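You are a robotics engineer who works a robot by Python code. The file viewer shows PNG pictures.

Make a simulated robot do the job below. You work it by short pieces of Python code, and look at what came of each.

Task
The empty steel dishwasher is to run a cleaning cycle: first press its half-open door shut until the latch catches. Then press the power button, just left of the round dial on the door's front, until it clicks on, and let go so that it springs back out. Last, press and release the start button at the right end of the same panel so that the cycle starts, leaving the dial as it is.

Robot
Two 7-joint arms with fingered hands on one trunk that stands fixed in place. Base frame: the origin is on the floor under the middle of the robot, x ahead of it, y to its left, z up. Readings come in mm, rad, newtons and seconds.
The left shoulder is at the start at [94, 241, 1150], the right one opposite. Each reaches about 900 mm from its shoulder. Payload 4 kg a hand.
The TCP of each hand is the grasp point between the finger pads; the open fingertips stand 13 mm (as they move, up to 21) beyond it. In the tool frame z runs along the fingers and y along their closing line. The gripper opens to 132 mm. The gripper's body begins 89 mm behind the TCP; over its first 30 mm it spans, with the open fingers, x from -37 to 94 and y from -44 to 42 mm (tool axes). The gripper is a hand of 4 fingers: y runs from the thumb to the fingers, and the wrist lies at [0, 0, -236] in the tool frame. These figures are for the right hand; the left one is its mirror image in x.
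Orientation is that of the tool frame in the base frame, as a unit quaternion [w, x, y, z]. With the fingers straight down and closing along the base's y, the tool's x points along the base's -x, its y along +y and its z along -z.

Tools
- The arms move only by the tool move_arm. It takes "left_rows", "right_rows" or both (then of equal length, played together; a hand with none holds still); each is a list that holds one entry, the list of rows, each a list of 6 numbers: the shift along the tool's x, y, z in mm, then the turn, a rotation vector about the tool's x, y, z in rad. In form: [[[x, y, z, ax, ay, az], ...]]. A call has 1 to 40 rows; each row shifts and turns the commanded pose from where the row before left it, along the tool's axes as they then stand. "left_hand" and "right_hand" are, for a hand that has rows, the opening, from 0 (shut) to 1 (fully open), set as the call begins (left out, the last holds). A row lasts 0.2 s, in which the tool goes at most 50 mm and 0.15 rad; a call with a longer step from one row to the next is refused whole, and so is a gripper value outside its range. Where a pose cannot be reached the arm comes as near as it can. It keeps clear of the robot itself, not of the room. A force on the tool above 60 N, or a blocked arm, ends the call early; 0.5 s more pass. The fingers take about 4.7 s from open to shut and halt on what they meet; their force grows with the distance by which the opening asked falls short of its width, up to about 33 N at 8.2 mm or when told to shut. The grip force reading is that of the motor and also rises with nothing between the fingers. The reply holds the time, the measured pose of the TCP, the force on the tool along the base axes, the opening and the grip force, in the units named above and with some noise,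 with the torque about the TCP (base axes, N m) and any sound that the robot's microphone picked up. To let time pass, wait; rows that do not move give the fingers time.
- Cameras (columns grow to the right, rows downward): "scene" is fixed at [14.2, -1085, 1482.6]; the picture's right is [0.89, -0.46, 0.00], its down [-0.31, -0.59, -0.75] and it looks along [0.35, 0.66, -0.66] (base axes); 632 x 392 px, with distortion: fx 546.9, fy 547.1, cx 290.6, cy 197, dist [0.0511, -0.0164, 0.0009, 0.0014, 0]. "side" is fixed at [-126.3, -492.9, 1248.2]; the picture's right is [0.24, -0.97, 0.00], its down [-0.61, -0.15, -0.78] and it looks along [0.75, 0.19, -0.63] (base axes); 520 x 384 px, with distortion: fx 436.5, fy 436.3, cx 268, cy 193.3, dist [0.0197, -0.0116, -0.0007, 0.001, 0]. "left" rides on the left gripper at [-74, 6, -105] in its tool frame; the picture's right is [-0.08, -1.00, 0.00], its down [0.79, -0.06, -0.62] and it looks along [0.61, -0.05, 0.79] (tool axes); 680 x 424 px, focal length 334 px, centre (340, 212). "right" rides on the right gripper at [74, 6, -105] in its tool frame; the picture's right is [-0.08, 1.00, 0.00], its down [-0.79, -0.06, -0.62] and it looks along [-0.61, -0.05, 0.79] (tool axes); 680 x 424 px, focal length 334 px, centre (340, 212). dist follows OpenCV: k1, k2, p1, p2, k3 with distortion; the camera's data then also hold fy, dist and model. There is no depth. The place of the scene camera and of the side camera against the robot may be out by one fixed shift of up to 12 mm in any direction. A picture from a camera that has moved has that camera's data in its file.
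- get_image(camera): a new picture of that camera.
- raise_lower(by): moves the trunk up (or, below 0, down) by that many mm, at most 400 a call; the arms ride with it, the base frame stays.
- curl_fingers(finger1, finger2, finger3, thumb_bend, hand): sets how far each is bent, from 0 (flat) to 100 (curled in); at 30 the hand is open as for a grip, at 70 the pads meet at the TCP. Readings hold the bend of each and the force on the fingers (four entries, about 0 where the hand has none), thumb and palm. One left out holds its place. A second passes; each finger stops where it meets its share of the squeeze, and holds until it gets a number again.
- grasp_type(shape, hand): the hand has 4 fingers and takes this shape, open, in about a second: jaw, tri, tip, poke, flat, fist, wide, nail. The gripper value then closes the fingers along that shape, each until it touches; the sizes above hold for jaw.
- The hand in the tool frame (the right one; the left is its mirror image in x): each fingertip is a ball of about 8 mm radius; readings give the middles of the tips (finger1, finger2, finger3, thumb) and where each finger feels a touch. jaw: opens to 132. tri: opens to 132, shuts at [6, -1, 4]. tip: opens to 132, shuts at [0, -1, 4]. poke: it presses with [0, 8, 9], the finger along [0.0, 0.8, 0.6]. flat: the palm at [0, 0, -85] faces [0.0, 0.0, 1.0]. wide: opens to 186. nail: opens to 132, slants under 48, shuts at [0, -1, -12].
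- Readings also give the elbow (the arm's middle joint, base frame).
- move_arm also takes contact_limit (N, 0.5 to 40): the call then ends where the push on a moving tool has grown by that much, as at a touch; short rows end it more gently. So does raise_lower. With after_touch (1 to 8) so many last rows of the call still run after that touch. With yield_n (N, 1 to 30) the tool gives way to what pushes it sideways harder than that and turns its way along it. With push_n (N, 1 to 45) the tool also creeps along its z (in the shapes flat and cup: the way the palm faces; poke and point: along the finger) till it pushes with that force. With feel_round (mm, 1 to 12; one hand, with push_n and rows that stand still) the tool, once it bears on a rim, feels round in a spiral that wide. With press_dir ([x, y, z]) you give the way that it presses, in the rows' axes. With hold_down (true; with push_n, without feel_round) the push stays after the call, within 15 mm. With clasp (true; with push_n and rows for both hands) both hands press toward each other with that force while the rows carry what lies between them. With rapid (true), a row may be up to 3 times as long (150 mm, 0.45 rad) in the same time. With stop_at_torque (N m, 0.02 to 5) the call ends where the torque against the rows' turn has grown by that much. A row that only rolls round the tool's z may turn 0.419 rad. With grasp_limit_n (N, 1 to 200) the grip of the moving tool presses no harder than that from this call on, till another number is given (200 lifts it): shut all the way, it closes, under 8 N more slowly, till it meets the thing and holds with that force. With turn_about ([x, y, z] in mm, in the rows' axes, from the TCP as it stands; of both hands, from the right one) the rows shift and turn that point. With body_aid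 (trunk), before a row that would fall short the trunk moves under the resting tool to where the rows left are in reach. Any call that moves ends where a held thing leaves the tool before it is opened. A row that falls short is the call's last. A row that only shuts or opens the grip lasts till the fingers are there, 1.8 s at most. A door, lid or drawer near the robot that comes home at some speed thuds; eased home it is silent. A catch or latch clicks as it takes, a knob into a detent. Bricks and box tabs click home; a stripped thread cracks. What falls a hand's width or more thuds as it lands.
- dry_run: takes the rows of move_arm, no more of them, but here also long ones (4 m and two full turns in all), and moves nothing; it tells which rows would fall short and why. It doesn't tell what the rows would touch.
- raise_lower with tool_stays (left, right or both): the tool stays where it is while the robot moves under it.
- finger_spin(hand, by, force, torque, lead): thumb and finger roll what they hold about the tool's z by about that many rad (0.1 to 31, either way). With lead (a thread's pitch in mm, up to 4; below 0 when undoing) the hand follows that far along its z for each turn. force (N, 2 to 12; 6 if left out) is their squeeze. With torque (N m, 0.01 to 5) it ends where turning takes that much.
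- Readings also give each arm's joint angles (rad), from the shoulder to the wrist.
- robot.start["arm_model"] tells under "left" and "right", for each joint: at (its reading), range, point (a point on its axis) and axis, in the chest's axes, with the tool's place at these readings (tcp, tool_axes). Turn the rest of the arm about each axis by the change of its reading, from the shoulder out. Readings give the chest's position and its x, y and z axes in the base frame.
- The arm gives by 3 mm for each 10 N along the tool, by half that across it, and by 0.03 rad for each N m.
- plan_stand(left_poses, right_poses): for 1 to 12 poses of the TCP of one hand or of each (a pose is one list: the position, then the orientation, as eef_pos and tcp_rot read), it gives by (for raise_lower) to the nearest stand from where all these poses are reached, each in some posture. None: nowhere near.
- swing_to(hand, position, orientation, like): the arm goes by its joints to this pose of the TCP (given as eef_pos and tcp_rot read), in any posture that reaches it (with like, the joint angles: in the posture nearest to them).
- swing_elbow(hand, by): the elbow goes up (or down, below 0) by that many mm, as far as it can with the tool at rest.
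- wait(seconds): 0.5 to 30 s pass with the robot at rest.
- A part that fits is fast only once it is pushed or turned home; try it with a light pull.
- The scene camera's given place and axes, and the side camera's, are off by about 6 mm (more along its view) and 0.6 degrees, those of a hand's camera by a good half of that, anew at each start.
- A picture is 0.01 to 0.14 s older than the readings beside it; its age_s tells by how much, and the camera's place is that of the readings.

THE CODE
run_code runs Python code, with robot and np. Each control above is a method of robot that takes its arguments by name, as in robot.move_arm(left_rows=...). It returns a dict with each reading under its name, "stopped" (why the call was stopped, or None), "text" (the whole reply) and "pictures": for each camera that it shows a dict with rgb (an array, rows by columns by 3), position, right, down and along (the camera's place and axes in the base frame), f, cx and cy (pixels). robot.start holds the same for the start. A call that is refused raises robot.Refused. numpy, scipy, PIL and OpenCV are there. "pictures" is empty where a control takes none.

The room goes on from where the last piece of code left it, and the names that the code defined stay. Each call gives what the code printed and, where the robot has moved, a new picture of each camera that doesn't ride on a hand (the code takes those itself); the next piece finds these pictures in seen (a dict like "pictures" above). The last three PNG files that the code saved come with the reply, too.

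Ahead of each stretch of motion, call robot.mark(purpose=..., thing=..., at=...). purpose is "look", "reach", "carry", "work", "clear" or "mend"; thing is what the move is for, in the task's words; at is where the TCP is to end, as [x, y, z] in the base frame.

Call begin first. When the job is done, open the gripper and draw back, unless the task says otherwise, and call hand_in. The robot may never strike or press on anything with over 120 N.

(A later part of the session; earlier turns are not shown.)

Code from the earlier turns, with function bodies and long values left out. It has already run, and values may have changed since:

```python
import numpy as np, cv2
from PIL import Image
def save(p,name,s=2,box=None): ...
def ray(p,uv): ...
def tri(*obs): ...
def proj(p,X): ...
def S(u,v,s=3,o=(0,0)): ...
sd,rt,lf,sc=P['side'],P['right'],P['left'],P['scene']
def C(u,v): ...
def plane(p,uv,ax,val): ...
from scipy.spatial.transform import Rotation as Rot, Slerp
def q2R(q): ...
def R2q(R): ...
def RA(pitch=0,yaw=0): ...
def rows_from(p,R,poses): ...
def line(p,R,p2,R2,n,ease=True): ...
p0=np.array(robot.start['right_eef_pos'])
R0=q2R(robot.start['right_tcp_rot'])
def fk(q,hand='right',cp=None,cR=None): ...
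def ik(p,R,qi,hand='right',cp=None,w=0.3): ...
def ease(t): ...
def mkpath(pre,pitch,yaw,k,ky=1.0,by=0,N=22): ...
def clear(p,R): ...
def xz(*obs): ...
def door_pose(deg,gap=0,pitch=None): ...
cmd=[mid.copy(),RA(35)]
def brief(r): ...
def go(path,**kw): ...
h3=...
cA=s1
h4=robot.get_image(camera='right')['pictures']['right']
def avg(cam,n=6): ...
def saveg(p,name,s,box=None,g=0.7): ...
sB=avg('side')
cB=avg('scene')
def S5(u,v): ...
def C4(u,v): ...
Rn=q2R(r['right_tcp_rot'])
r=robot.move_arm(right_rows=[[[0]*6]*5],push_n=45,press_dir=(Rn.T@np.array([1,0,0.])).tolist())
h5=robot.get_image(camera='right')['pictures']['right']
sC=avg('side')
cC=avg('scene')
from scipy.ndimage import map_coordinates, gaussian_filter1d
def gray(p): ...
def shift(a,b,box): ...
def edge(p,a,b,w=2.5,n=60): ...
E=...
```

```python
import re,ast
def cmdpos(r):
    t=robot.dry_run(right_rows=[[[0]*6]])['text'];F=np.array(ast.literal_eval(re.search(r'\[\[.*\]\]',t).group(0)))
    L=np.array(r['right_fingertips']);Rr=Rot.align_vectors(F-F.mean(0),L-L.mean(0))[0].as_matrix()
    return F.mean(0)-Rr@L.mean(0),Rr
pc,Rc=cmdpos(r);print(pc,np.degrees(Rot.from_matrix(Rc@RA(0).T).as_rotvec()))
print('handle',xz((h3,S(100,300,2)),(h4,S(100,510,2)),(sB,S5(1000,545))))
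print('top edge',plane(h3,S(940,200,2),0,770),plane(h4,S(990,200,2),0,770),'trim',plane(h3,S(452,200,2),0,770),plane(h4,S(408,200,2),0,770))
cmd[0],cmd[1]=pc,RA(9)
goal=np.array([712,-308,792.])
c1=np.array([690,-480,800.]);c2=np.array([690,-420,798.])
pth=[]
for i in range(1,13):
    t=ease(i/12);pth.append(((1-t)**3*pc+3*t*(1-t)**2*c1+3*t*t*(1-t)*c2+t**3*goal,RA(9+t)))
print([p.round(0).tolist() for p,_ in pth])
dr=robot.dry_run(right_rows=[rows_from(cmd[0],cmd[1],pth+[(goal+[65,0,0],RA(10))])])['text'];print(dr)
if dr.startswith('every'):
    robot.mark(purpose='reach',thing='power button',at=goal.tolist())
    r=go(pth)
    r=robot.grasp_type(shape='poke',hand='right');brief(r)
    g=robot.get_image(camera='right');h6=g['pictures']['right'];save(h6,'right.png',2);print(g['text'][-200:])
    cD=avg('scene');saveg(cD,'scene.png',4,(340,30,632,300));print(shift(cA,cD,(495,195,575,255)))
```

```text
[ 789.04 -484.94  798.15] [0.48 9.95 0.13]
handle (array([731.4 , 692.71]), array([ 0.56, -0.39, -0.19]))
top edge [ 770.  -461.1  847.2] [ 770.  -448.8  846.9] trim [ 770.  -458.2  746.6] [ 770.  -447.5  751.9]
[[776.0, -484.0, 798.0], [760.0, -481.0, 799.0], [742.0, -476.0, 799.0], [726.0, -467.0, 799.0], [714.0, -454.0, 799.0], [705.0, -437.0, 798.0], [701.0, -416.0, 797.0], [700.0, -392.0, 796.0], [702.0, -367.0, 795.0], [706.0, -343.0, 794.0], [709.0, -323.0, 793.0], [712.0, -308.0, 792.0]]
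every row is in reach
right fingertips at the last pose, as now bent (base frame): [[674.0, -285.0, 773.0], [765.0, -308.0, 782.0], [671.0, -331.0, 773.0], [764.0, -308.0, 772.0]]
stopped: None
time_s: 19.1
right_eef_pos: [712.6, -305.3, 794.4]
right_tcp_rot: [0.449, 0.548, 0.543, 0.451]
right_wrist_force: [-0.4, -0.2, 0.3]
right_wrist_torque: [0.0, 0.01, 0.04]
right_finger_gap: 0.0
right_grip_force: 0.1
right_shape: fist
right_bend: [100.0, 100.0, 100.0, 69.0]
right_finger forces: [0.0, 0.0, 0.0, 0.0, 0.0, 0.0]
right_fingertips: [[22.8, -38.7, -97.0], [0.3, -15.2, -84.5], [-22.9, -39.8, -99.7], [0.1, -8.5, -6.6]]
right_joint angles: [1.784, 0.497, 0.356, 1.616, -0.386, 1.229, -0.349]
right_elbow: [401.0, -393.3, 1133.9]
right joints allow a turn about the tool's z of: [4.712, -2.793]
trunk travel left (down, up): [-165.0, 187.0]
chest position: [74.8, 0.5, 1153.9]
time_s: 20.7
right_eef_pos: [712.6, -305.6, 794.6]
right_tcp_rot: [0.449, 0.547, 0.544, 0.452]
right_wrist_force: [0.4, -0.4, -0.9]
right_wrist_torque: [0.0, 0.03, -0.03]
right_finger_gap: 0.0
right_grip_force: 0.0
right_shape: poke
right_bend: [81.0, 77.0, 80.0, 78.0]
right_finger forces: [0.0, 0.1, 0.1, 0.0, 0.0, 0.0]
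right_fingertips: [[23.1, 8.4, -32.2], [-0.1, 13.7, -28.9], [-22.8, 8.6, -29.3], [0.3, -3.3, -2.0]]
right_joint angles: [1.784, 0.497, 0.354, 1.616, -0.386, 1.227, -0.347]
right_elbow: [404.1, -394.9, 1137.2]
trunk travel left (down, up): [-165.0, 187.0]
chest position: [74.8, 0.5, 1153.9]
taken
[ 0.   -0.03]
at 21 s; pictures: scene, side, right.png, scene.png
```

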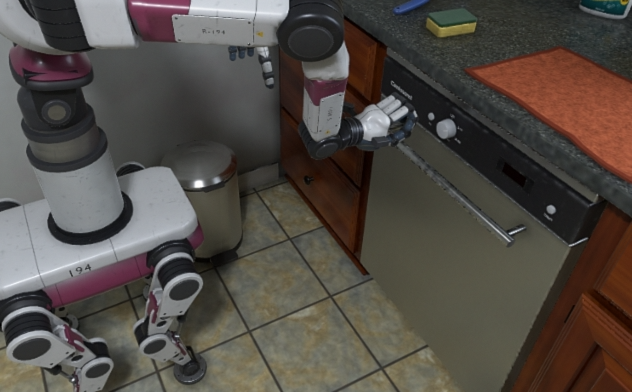

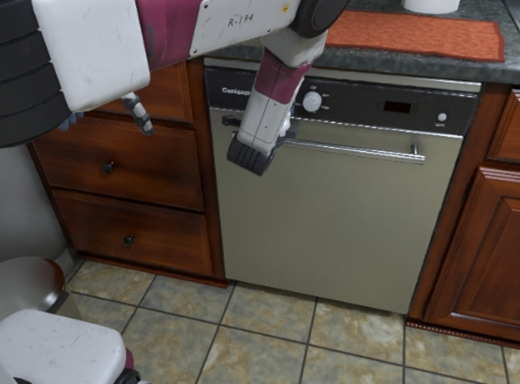

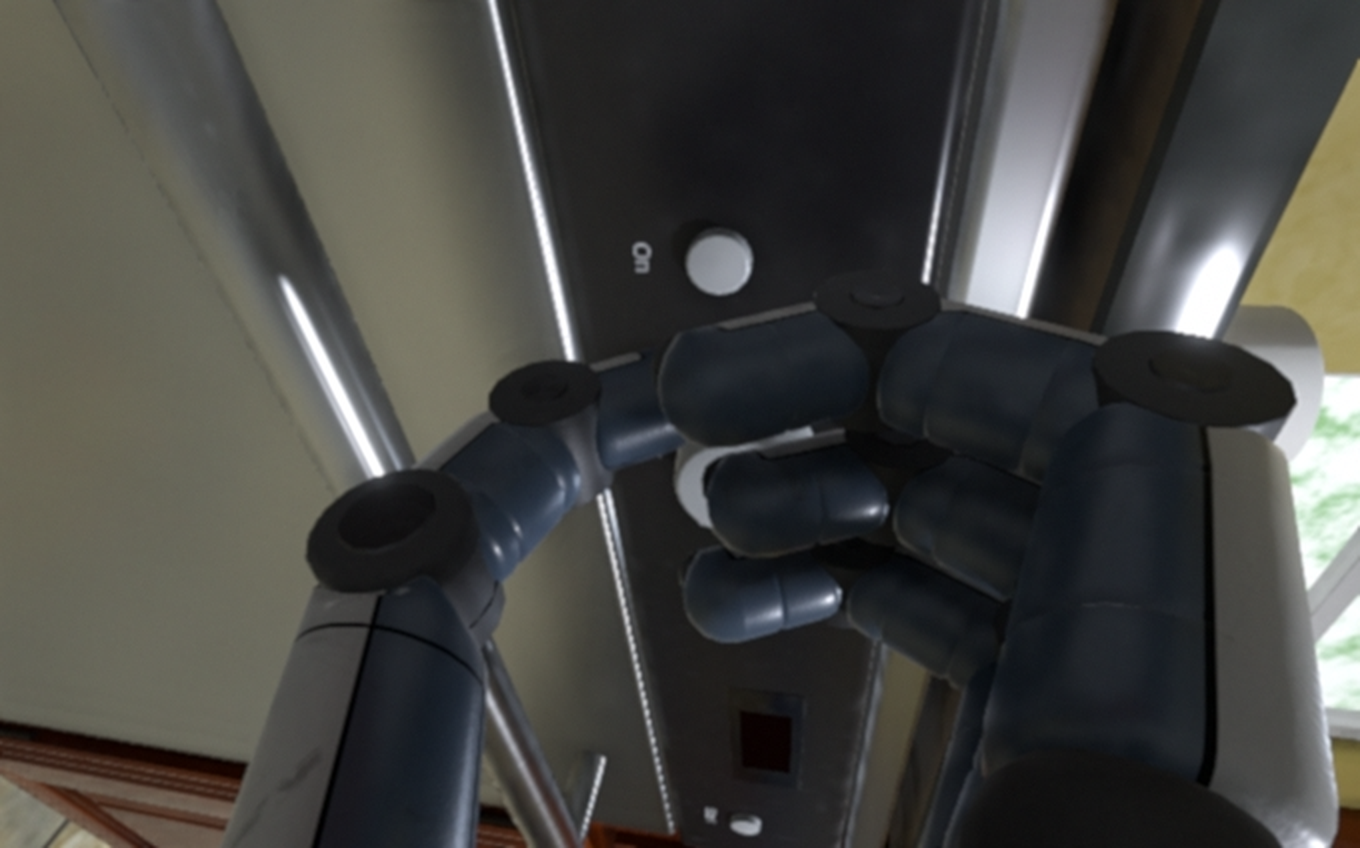

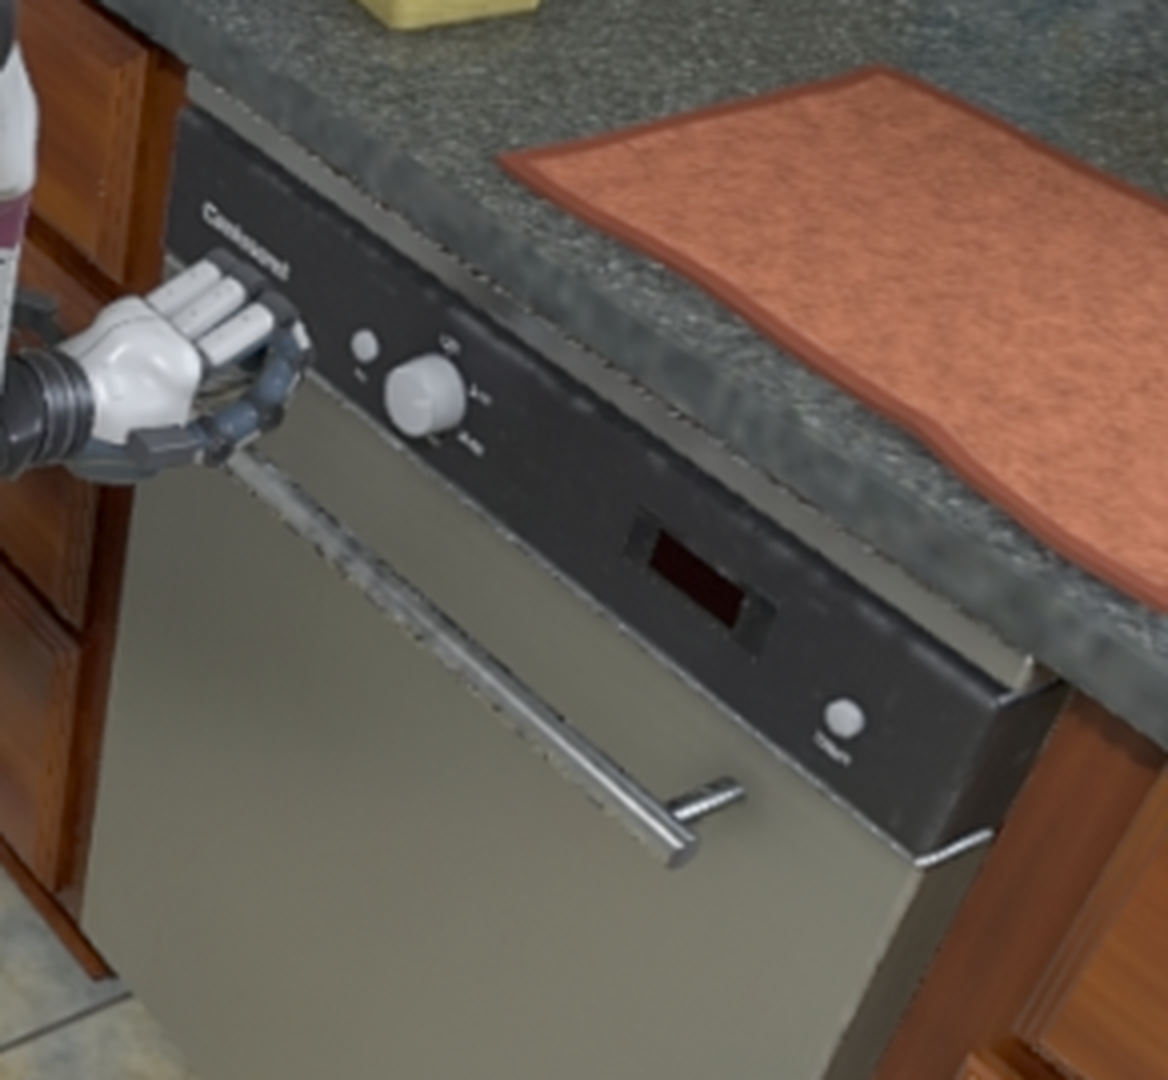

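```python
print(robot.dry_run(right_rows=[[[0]*6]])['text'])
h7=avg('right',4)
for x in (764,767,770,774): print(x,plane(h6,S(719,264,2),0,x),plane(h6,S(745,826,2),0,x))
def overlay(p,tips,name,Rt,pt):
    im=cv2.resize((255*(np.asarray(p['rgb'],float)/255)**0.6).astype(np.uint8),None,fx=2,fy=2,interpolation=cv2.INTER_CUBIC)
    for t in tips:
        X=pt+Rt@np.array(t);v=X-p['position'];d=np.linalg.norm(v);v/=d;a=np.cross(v,[0,0,1.]);a/=np.linalg.norm(a);b=np.cross(v,a)
        for u in proj(p,np.array([X+8*(np.cos(s)*a+np.sin(s)*b) for s in np.linspace(0,6.28,30)])):
            cv2.circle(im,(int(u[0]*2+1),int(u[1]*2+1)),1,(255,0,0),-1)
    Image.fromarray(im).save(name)
overlay(h7,r['right_fingertips'],'o1.png',q2R(r['right_tcp_rot']),np.array(r['right_eef_pos']))
overlay(rt,robot.start['right_fingertips'],'o0.png',R0,p0)
```

```text
every row is in reach
right fingertips at the last pose, as now bent (base frame): [[682.0, -285.0, 809.0], [686.0, -308.0, 813.0], [685.0, -331.0, 808.0], [709.0, -308.0, 791.0]]
764 [ 764.  -302.9  794.4] [ 764.  -635.7  792.8]
767 [ 767.  -304.3  793.9] [ 767.  -643.7  792.2]
770 [ 770.  -305.7  793.4] [ 770.  -651.8  791.7]
774 [ 774.  -307.6  792.7] [ 774.  -662.5  791. ]
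at 21 s; pictures: scene, side, o1.png, o0.png
```

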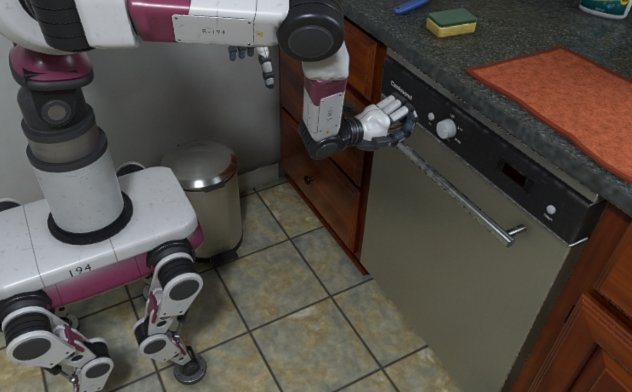

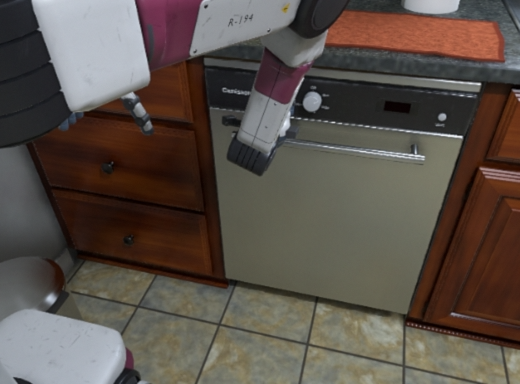

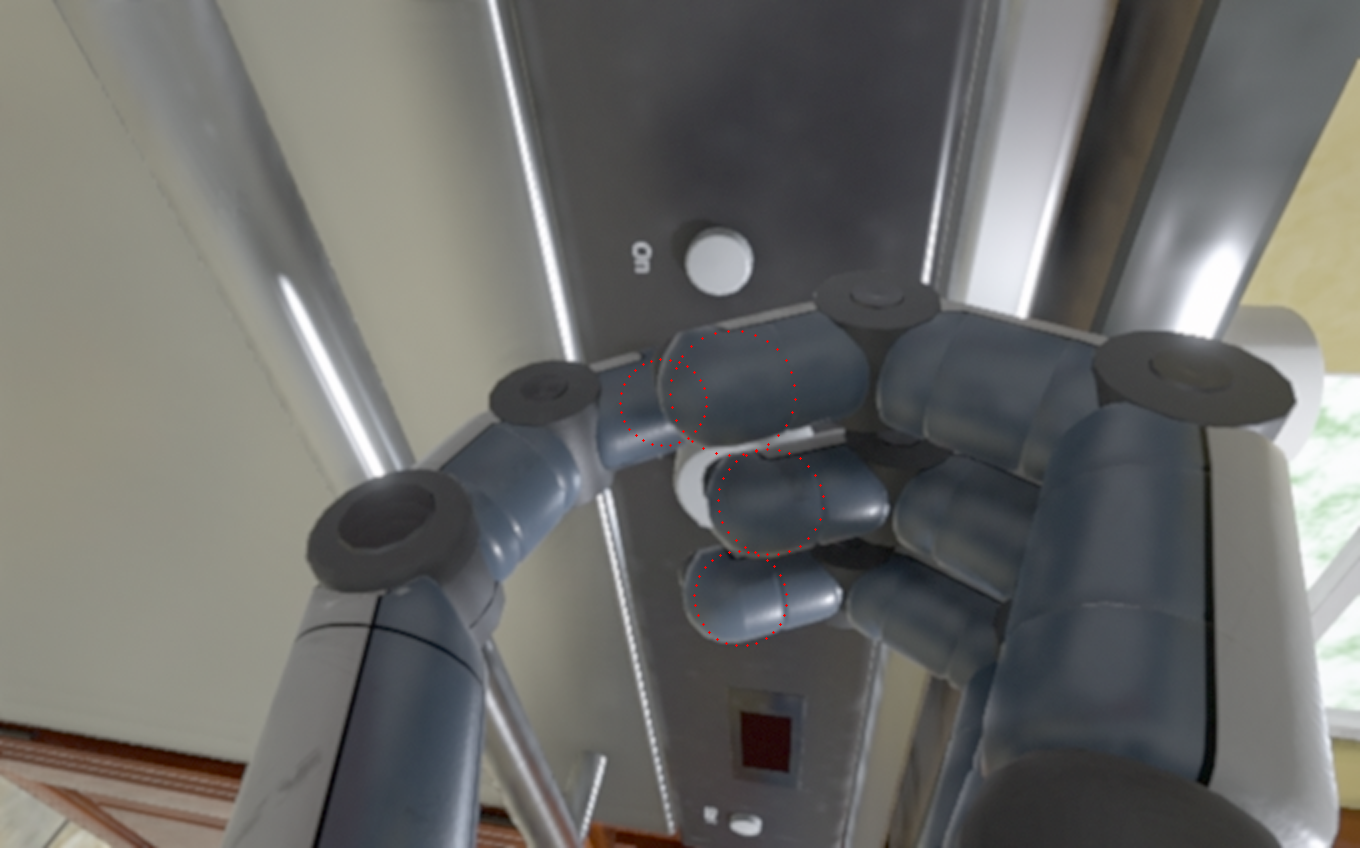

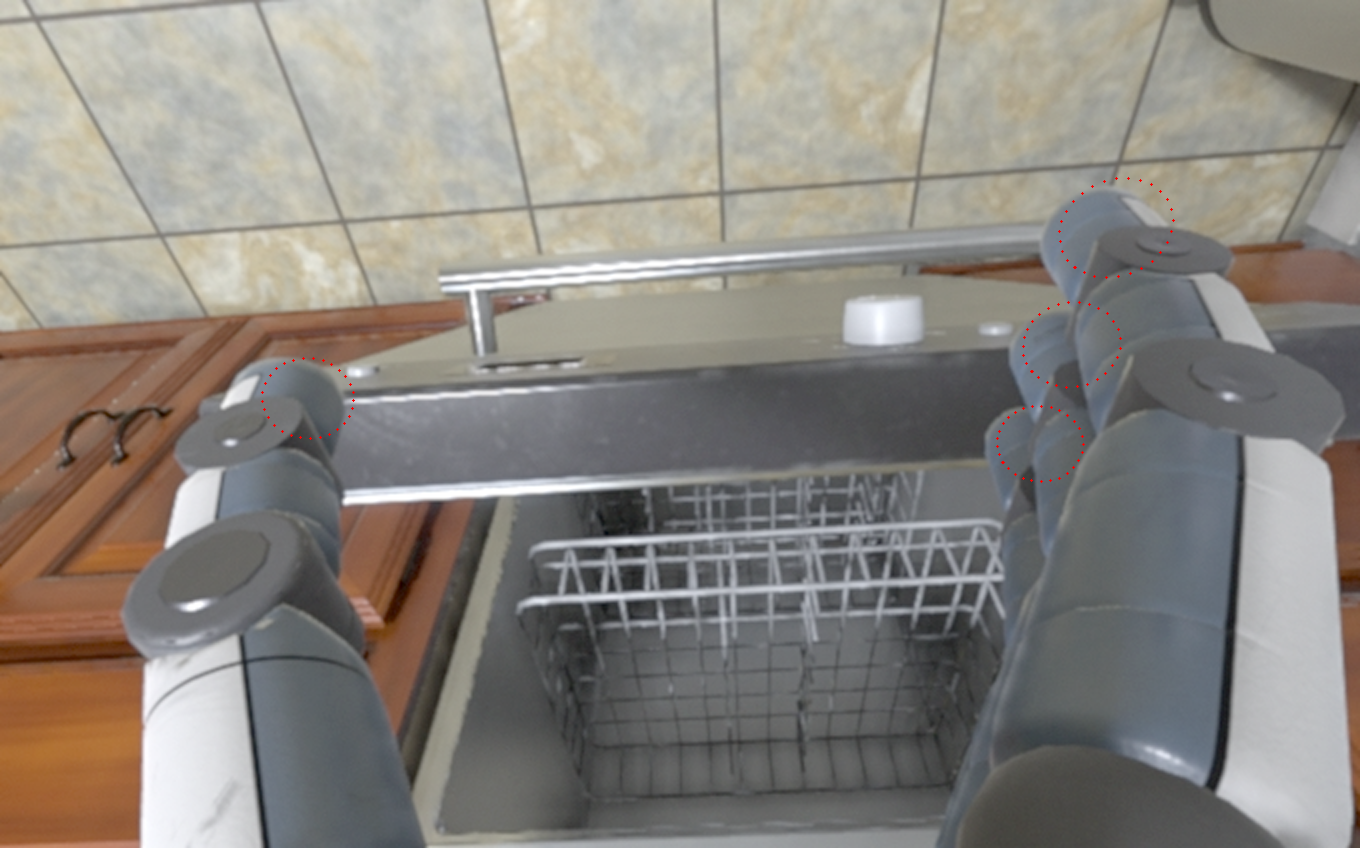

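```python
Rt=q2R(r['right_tcp_rot']);pt=np.array(r['right_eef_pos'])
def toolpt(uv,x):
    o,v=ray(h7,S(*uv,2));o=Rt.T@(o-pt);v=Rt.T@v;return o+v*(x-o[0])/v[0]
K={'thumb dip':(toolpt((550,392),10),9.5),'thumb pip':(toolpt((397,528),11),11),'f dip':(toolpt((884,300),33),9),'f pip':(toolpt((1200,376),34),10.5),'f tip':(np.array([0,13.7,-28.9]),8)}
print(K)
for pit in (5,10,15,20,25):
    R=RA(pit);f=(R@[0.3,-3.3,-2])[0]+8
    print(pit,{k:round(f-(R@v)[0]-rr,1) for k,(v,rr) in K.items()})
```

```text
{'thumb dip': (array([ 10.  , -21.36, -10.39]), 9.5), 'thumb pip': (array([ 11.  , -36.86, -41.19]), 11), 'f dip': (array([ 33.  ,  27.5 , -28.51]), 9), 'f pip': (array([ 34.  ,  52.2 , -49.38]), 10.5), 'f tip': (array([  0. ,  13.7, -28.9]), 8)}
5 {'thumb dip': np.float64(8.4), 'thumb pip': np.float64(39.0), 'f dip': np.float64(22.7), 'f pip': np.float64(39.9), 'f tip': np.float64(25.3)}
10 {'thumb dip': np.float64(9.9), 'thumb pip': np.float64(41.4), 'f dip': np.float64(19.8), 'f pip': np.float64(34.5), 'f tip': np.float64(23.5)}
15 {'thumb dip': np.float64(11.3), 'thumb pip': np.float64(43.5), 'f dip': np.float64(16.6), 'f pip': np.float64(28.9), 'f tip': np.float64(21.6)}
20 {'thumb dip': np.float64(12.6), 'thumb pip': np.float64(45.3), 'f dip': np.float64(13.4), 'f pip': np.float64(23.0), 'f tip': np.float64(19.5)}
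25 {'thumb dip': np.float64(13.7), 'thumb pip': np.float64(46.7), 'f dip': np.float64(10.0), 'f pip': np.float64(17.0), 'f tip': np.float64(17.2)}
at 21 s; pictures: none, as the robot has not moved
```

```python
BP=np.array([767.5,-305,795.3]);BS=np.array([767.5,-646.5,795.])
cmd[0],cmd[1]=np.array([711.6,-308.1,793.9]),RA(11)
Rb=RA(15,-5);tip=np.array(r['right_fingertips'][3])
goal=BP-[18,0,0]-Rb@tip
robot.mark(purpose='reach',thing='power button',at=goal.tolist())
r=go(line(cmd[0],cmd[1],goal,Rb,5))
def tipw(r): return np.array(r['right_eef_pos'])+q2R(r['right_tcp_rot'])@np.array(r['right_fingertips'][3])
print(goal,tipw(r))
h8=robot.get_image(camera='right')['pictures']['right'];overlay(h8,r['right_fingertips'],'o1.png',q2R(r['right_tcp_rot']),np.array(r['right_eef_pos']))
cD=avg('scene');saveg(cD,'scene.png',8,(380,70,500,170))
```

```text
stopped: None
time_s: 22.2
right_eef_pos: [752.5, -305.2, 798.2]
right_tcp_rot: [0.445, 0.588, 0.536, 0.411]
right_wrist_force: [-4.2, -1.2, -1.1]
right_wrist_torque: [-0.04, -0.01, 0.0]
right_finger_gap: 0.0
right_grip_force: 0.0
right_shape: poke
right_bend: [81.0, 81.0, 81.0, 34.0]
right_finger forces: [0.0, 0.0, 0.0, 0.0, 3.9, 0.1]
right_fingertips: [[23.6, 10.8, -32.2], [0.1, 11.4, -32.3], [-22.7, 10.5, -33.1], [-0.2, -0.8, 4.3]]
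right_touch: [-, -, -, [6.1, 1.5, 15.5]]
right_joint angles: [1.812, 0.436, 0.394, 1.518, -0.195, 1.075, -0.4]
right_elbow: [410.5, -378.0, 1144.9]
right joints allow a turn about the tool's z of: [4.887, -2.443]
trunk travel left (down, up): [-165.0, 187.0]
chest position: [74.7, 0.5, 1153.9]
heard: click
[ 752.25 -305.54  797.97] [ 756.4  -305.73  796.28]
at 22 s; pictures: scene, side, o1.png, scene.png
```

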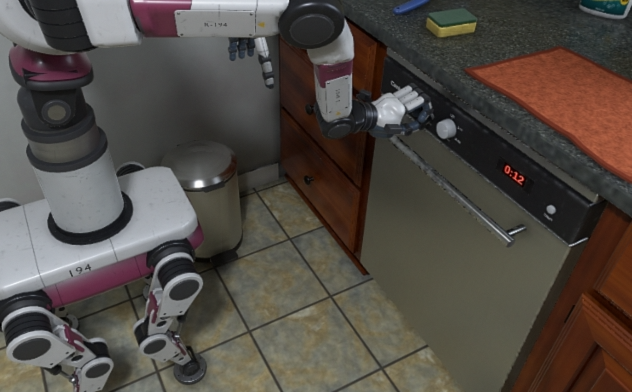

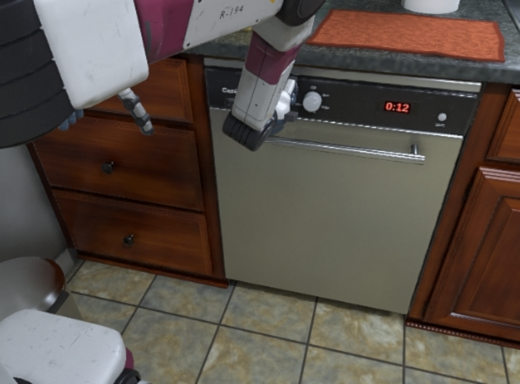

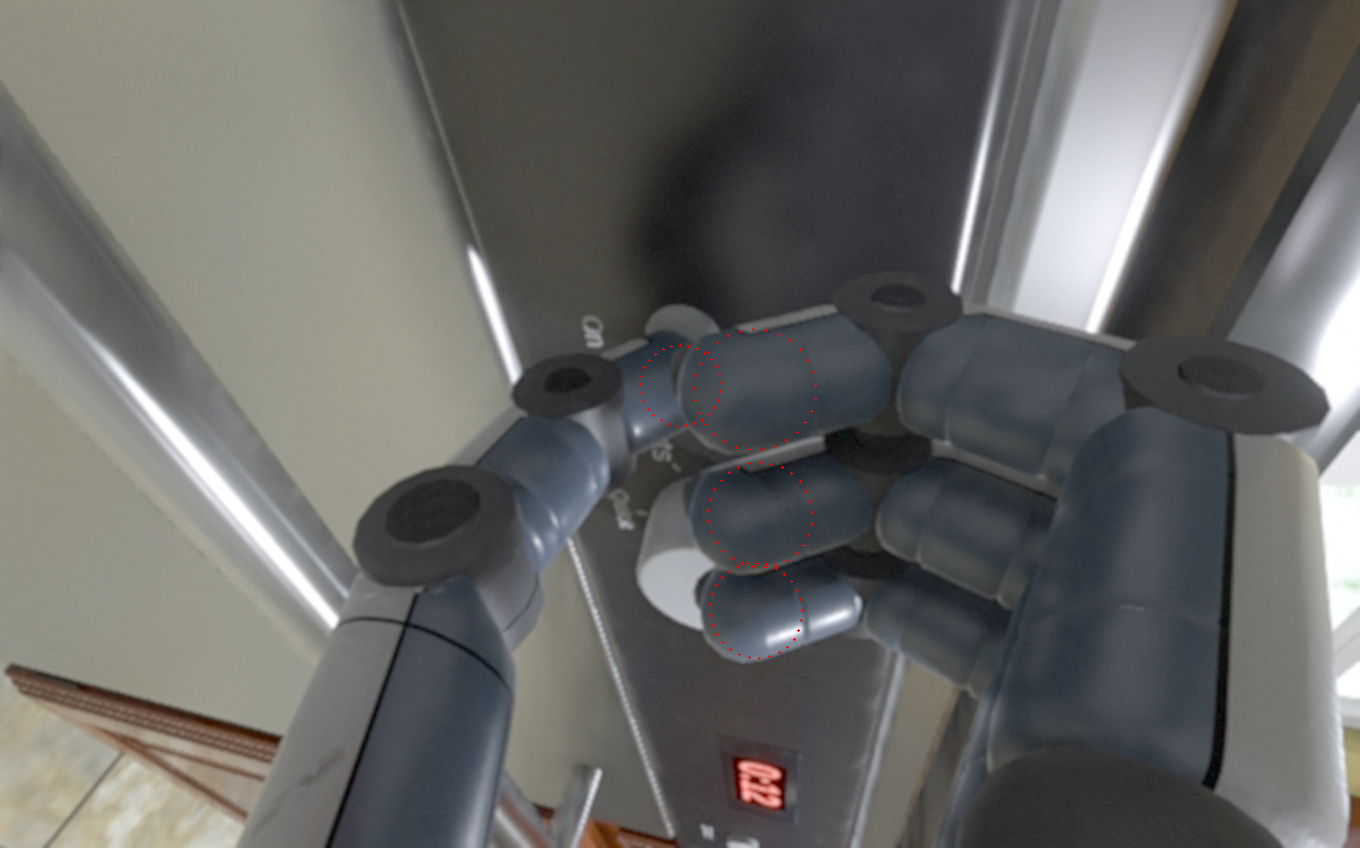

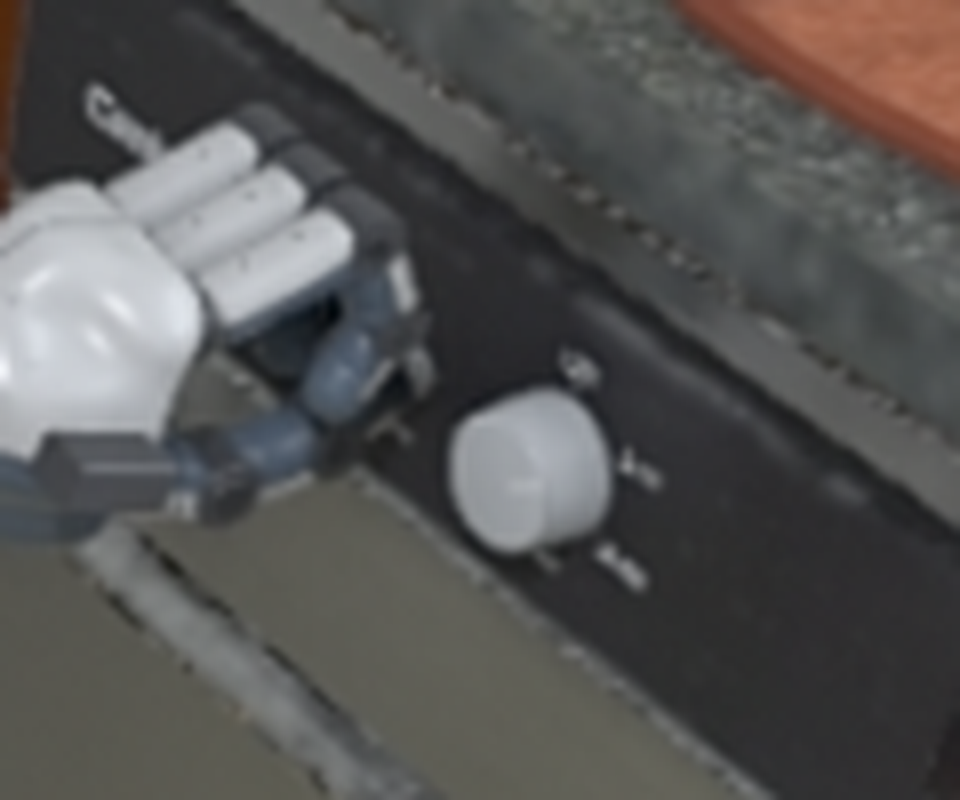

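```python
Rs=RA(15,-14);tip=np.array(r['right_fingertips'][3])
goal=np.array([738,-646.5,796.])-Rs@tip
pc=cmd[0].copy();back=pc+[-22,0,0]
pth=[(pc+[-9,0,0],Rb),(back,Rb)]
c1=np.array([660,-310,800.]);c2=np.array([660,-640,800.])
sl=Slerp([0,1],Rot.from_matrix([Rb,Rs]))
for i in range(1,16):
    t=i/15;t=0.7*t+0.3*(3*t*t-2*t**3);pth.append(((1-t)**3*back+3*t*(1-t)**2*c1+3*t*t*(1-t)*c2+t**3*goal,sl(min(t,1)).as_matrix()))
print([p.round(0).tolist() for p,_ in pth])
dr=robot.dry_run(right_rows=[rows_from(cmd[0],cmd[1],pth+[(goal+[28,0,0],Rs)])])['text'];print(dr)
if dr.startswith('every'):
    robot.mark(purpose='reach',thing='start button',at=goal.tolist())
    r=go(pth);print(goal,tipw(r))
    h9=robot.get_image(camera='right')['pictures']['right'];overlay(h9,r['right_fingertips'],'o1.png',q2R(r['right_tcp_rot']),np.array(r['right_eef_pos']))
    sD=avg('side');saveg(sD,'side.png',5,(195,50,505,200))
```

```text
[[743.0, -306.0, 798.0], [730.0, -306.0, 798.0], [720.0, -309.0, 798.0], [710.0, -318.0, 799.0], [700.0, -333.0, 799.0], [692.0, -356.0, 799.0], [685.0, -385.0, 799.0], [681.0, -419.0, 799.0], [678.0, -456.0, 799.0], [678.0, -494.0, 799.0], [681.0, -532.0, 799.0], [686.0, -566.0, 799.0], [694.0, -595.0, 799.0], [703.0, -617.0, 799.0], [713.0, -633.0, 798.0], [724.0, -642.0, 798.0], [734.0, -645.0, 798.0]]
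every row is in reach
right fingertips at the last pose, as now bent (base frame): [[740.0, -616.0, 816.0], [734.0, -638.0, 816.0], [729.0, -660.0, 816.0], [766.0, -646.0, 795.0]]
stopped: None
time_s: 26.0
right_eef_pos: [733.9, -644.1, 798.5]
right_tcp_rot: [0.478, 0.625, 0.489, 0.376]
right_wrist_force: [0.0, -0.1, 0.1]
right_wrist_torque: [0.0, -0.02, 0.03]
right_finger_gap: 0.0
right_grip_force: 0.1
right_shape: poke
right_bend: [81.0, 81.0, 81.0, 34.0]
right_finger forces: [0.0, 0.1, 0.0, 0.0, 0.1, 0.0]
right_fingertips: [[23.6, 10.8, -32.2], [0.1, 11.4, -32.3], [-22.7, 10.5, -33.1], [-0.8, -0.4, 3.8]]
right_joint angles: [1.67, 0.768, 0.208, 0.925, -0.731, 0.737, 0.269]
right_elbow: [341.7, -476.4, 1100.9]
right joints allow a turn about the tool's z of: [3.142, -5.061]
trunk travel left (down, up): [-165.0, 187.0]
chest position: [74.9, 0.6, 1153.7]
[ 734.22 -645.35  797.89] [ 737.17 -645.72  797.12]
at 26 s; pictures: scene, side, o1.png, side.png
```

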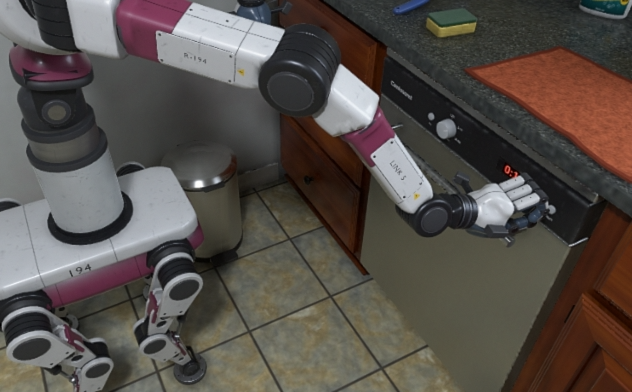

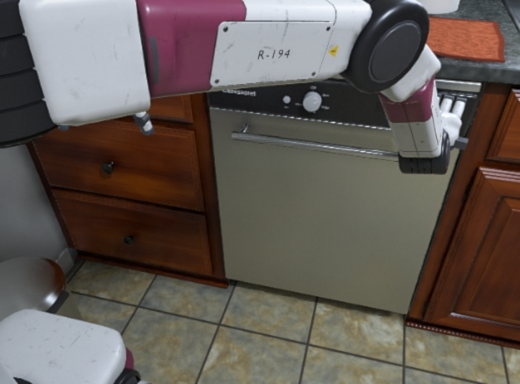

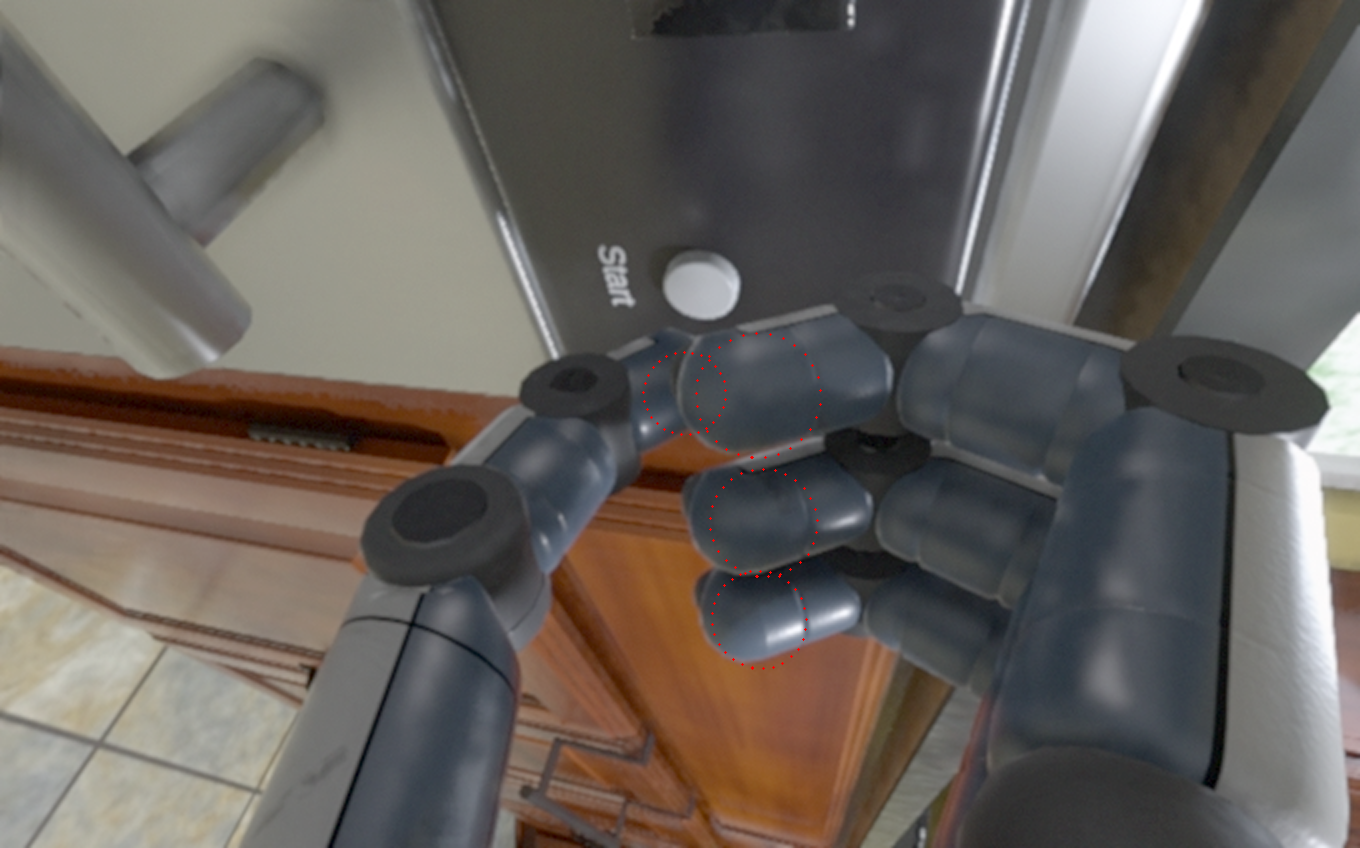

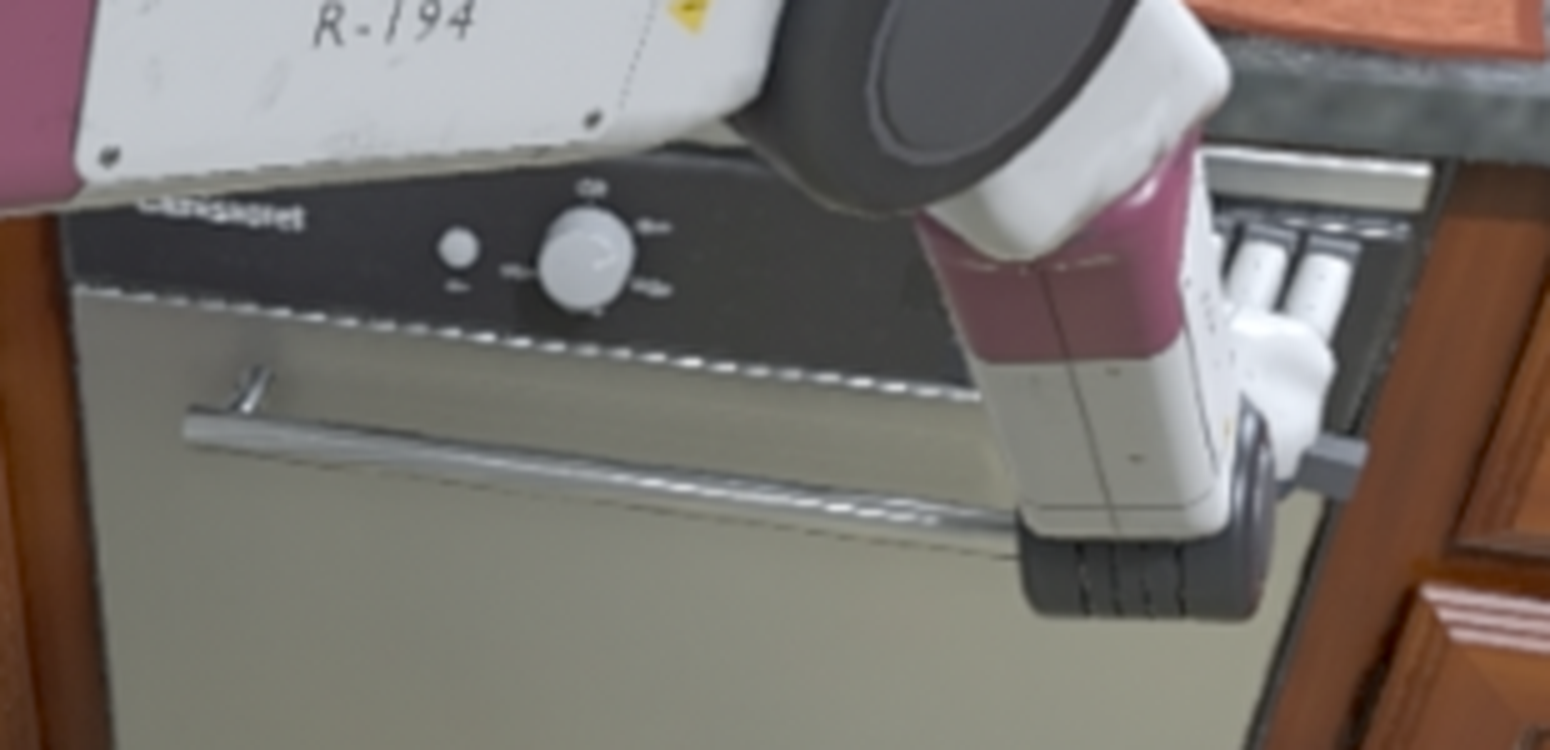

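```python
b=plane(h9,S(701,289,2),0,766);print(b)
corner=np.array([5.5,1.8,15.2])
cw=np.array(r['right_eef_pos'])+q2R(r['right_tcp_rot'])@corner;print(cw)
d=np.array([771.5,b[1]+1.5,b[2]+1.5])-cw;print(d)
assert abs(d[1])<7 and abs(d[2])<7
pc=cmd[0].copy();pth=[(pc+[d[0]*i/6,d[1]*min(1,i/3),d[2]*min(1,i/3)],Rs) for i in range(1,7)]
robot.mark(purpose='work',thing='start button',at=pth[-1][0].tolist())
r=go(pth,contact_limit=9)
h10=robot.get_image(camera='right')['pictures']['right'];save(h10,'right.png',2)
```

```text
[ 766.  -644.4  794.2]
[ 749.92 -642.37  796.3 ]
[21.58 -0.53 -0.6 ]
stopped: stopped in row 6 (right hand): the force on the tool changed by as much as was asked; the commanded pose now lies on the row's line, as far along as the tool got
time_s: 28.0
right_eef_pos: [751.6, -645.5, 794.6]
right_tcp_rot: [0.478, 0.625, 0.489, 0.376]
right_wrist_force: [-2.5, 1.3, 1.0]
right_wrist_torque: [0.02, -0.02, 0.0]
right_finger_gap: 0.0
right_grip_force: 0.0
right_shape: poke
right_bend: [81.0, 81.0, 81.0, 35.0]
right_finger forces: [0.0, 0.0, 0.0, 0.1, 2.3, 0.0]
right_fingertips: [[23.6, 10.8, -32.2], [0.1, 11.4, -32.3], [-22.7, 10.5, -33.1], [0.5, 0.5, 2.6]]
right_touch: [-, -, -, [5.6, 5.2, 14.4]]
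right_joint angles: [1.607, 0.728, 0.223, 0.805, -0.744, 0.688, 0.337]
right_elbow: [346.4, -462.1, 1082.1]
right joints allow a turn about the tool's z of: [2.967, -4.887]
trunk travel left (down, up): [-164.0, 187.0]
chest position: [74.6, 0.6, 1153.8]
heard: click
stopped in row 6 (right hand): the force on the tool changed by as much as was asked; the commanded pose now lies on the row's line, as far along as the tool got
at 28 s; pictures: scene, side, right.png
```

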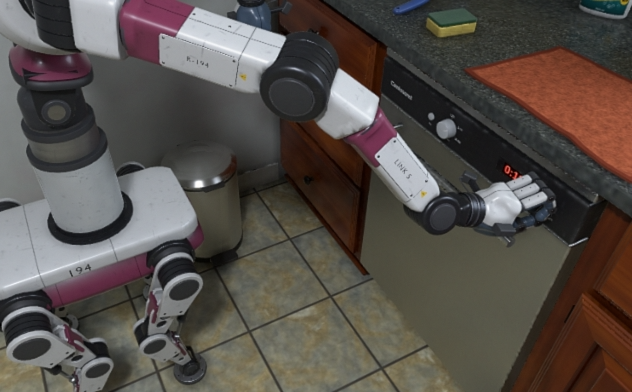

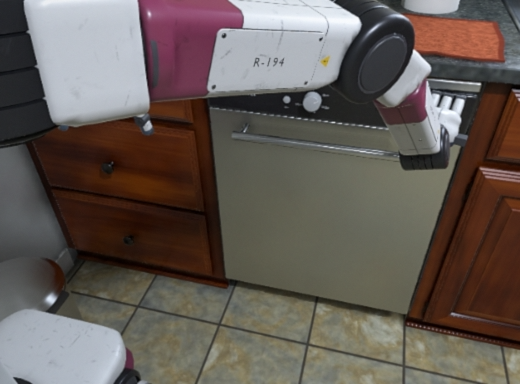

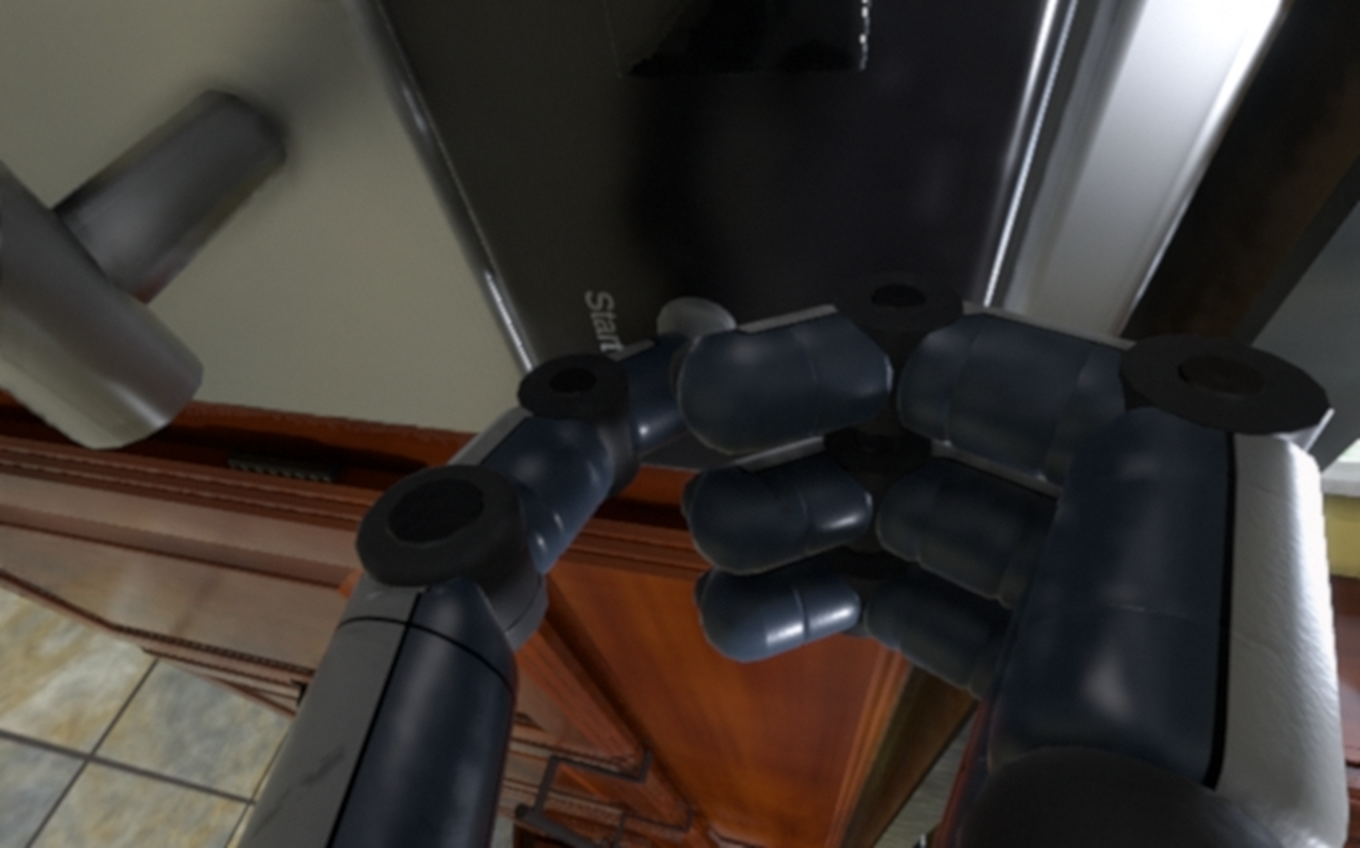

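```python
pc=cmd[0].copy();goal=np.array([600,-630,815.]);c1=pc+[-80,0,0]
pth=[]
for i in range(1,9):
    t=ease(i/8);pth.append(((1-t)**2*pc+2*t*(1-t)*c1+t*t*goal,Rs))
robot.mark(purpose='clear',thing='start button',at=goal.tolist())
r=go(pth)
h11=robot.get_image(camera='right')['pictures']['right'];save(h11,'right.png',2)
cE=avg('scene');saveg(cE,'scene.png',5,(380,40,632,270));print(shift(cA,cE,(535,195,595,255)),shift(cA,cE,(424,108,460,138)))
```

```text
stopped: None
time_s: 30.1
right_eef_pos: [600.7, -630.0, 816.3]
right_tcp_rot: [0.479, 0.627, 0.488, 0.374]
right_wrist_force: [-0.2, -0.1, -0.3]
right_wrist_torque: [0.01, -0.02, -0.01]
right_finger_gap: 0.0
right_grip_force: 0.1
right_shape: poke
right_bend: [81.0, 81.0, 81.0, 34.0]
right_finger forces: [0.1, 0.0, 0.0, 0.0, 0.1, 0.2]
right_fingertips: [[23.6, 10.8, -32.2], [0.1, 11.4, -32.3], [-22.7, 10.5, -33.1], [-0.1, 0.0, 4.7]]
right_joint angles: [2.046, 1.033, -0.023, 1.539, -0.773, 1.005, -0.04]
right_elbow: [271.8, -536.0, 1175.0]
right joints allow a turn about the tool's z of: [3.316, -5.585]
trunk travel left (down, up): [-164.0, 187.0]
chest position: [74.5, 0.0, 1153.8]
[ 0.01 -0.02] [ 0.02 -0.  ]
at 31 s; pictures: scene, side, right.png, scene.png
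```

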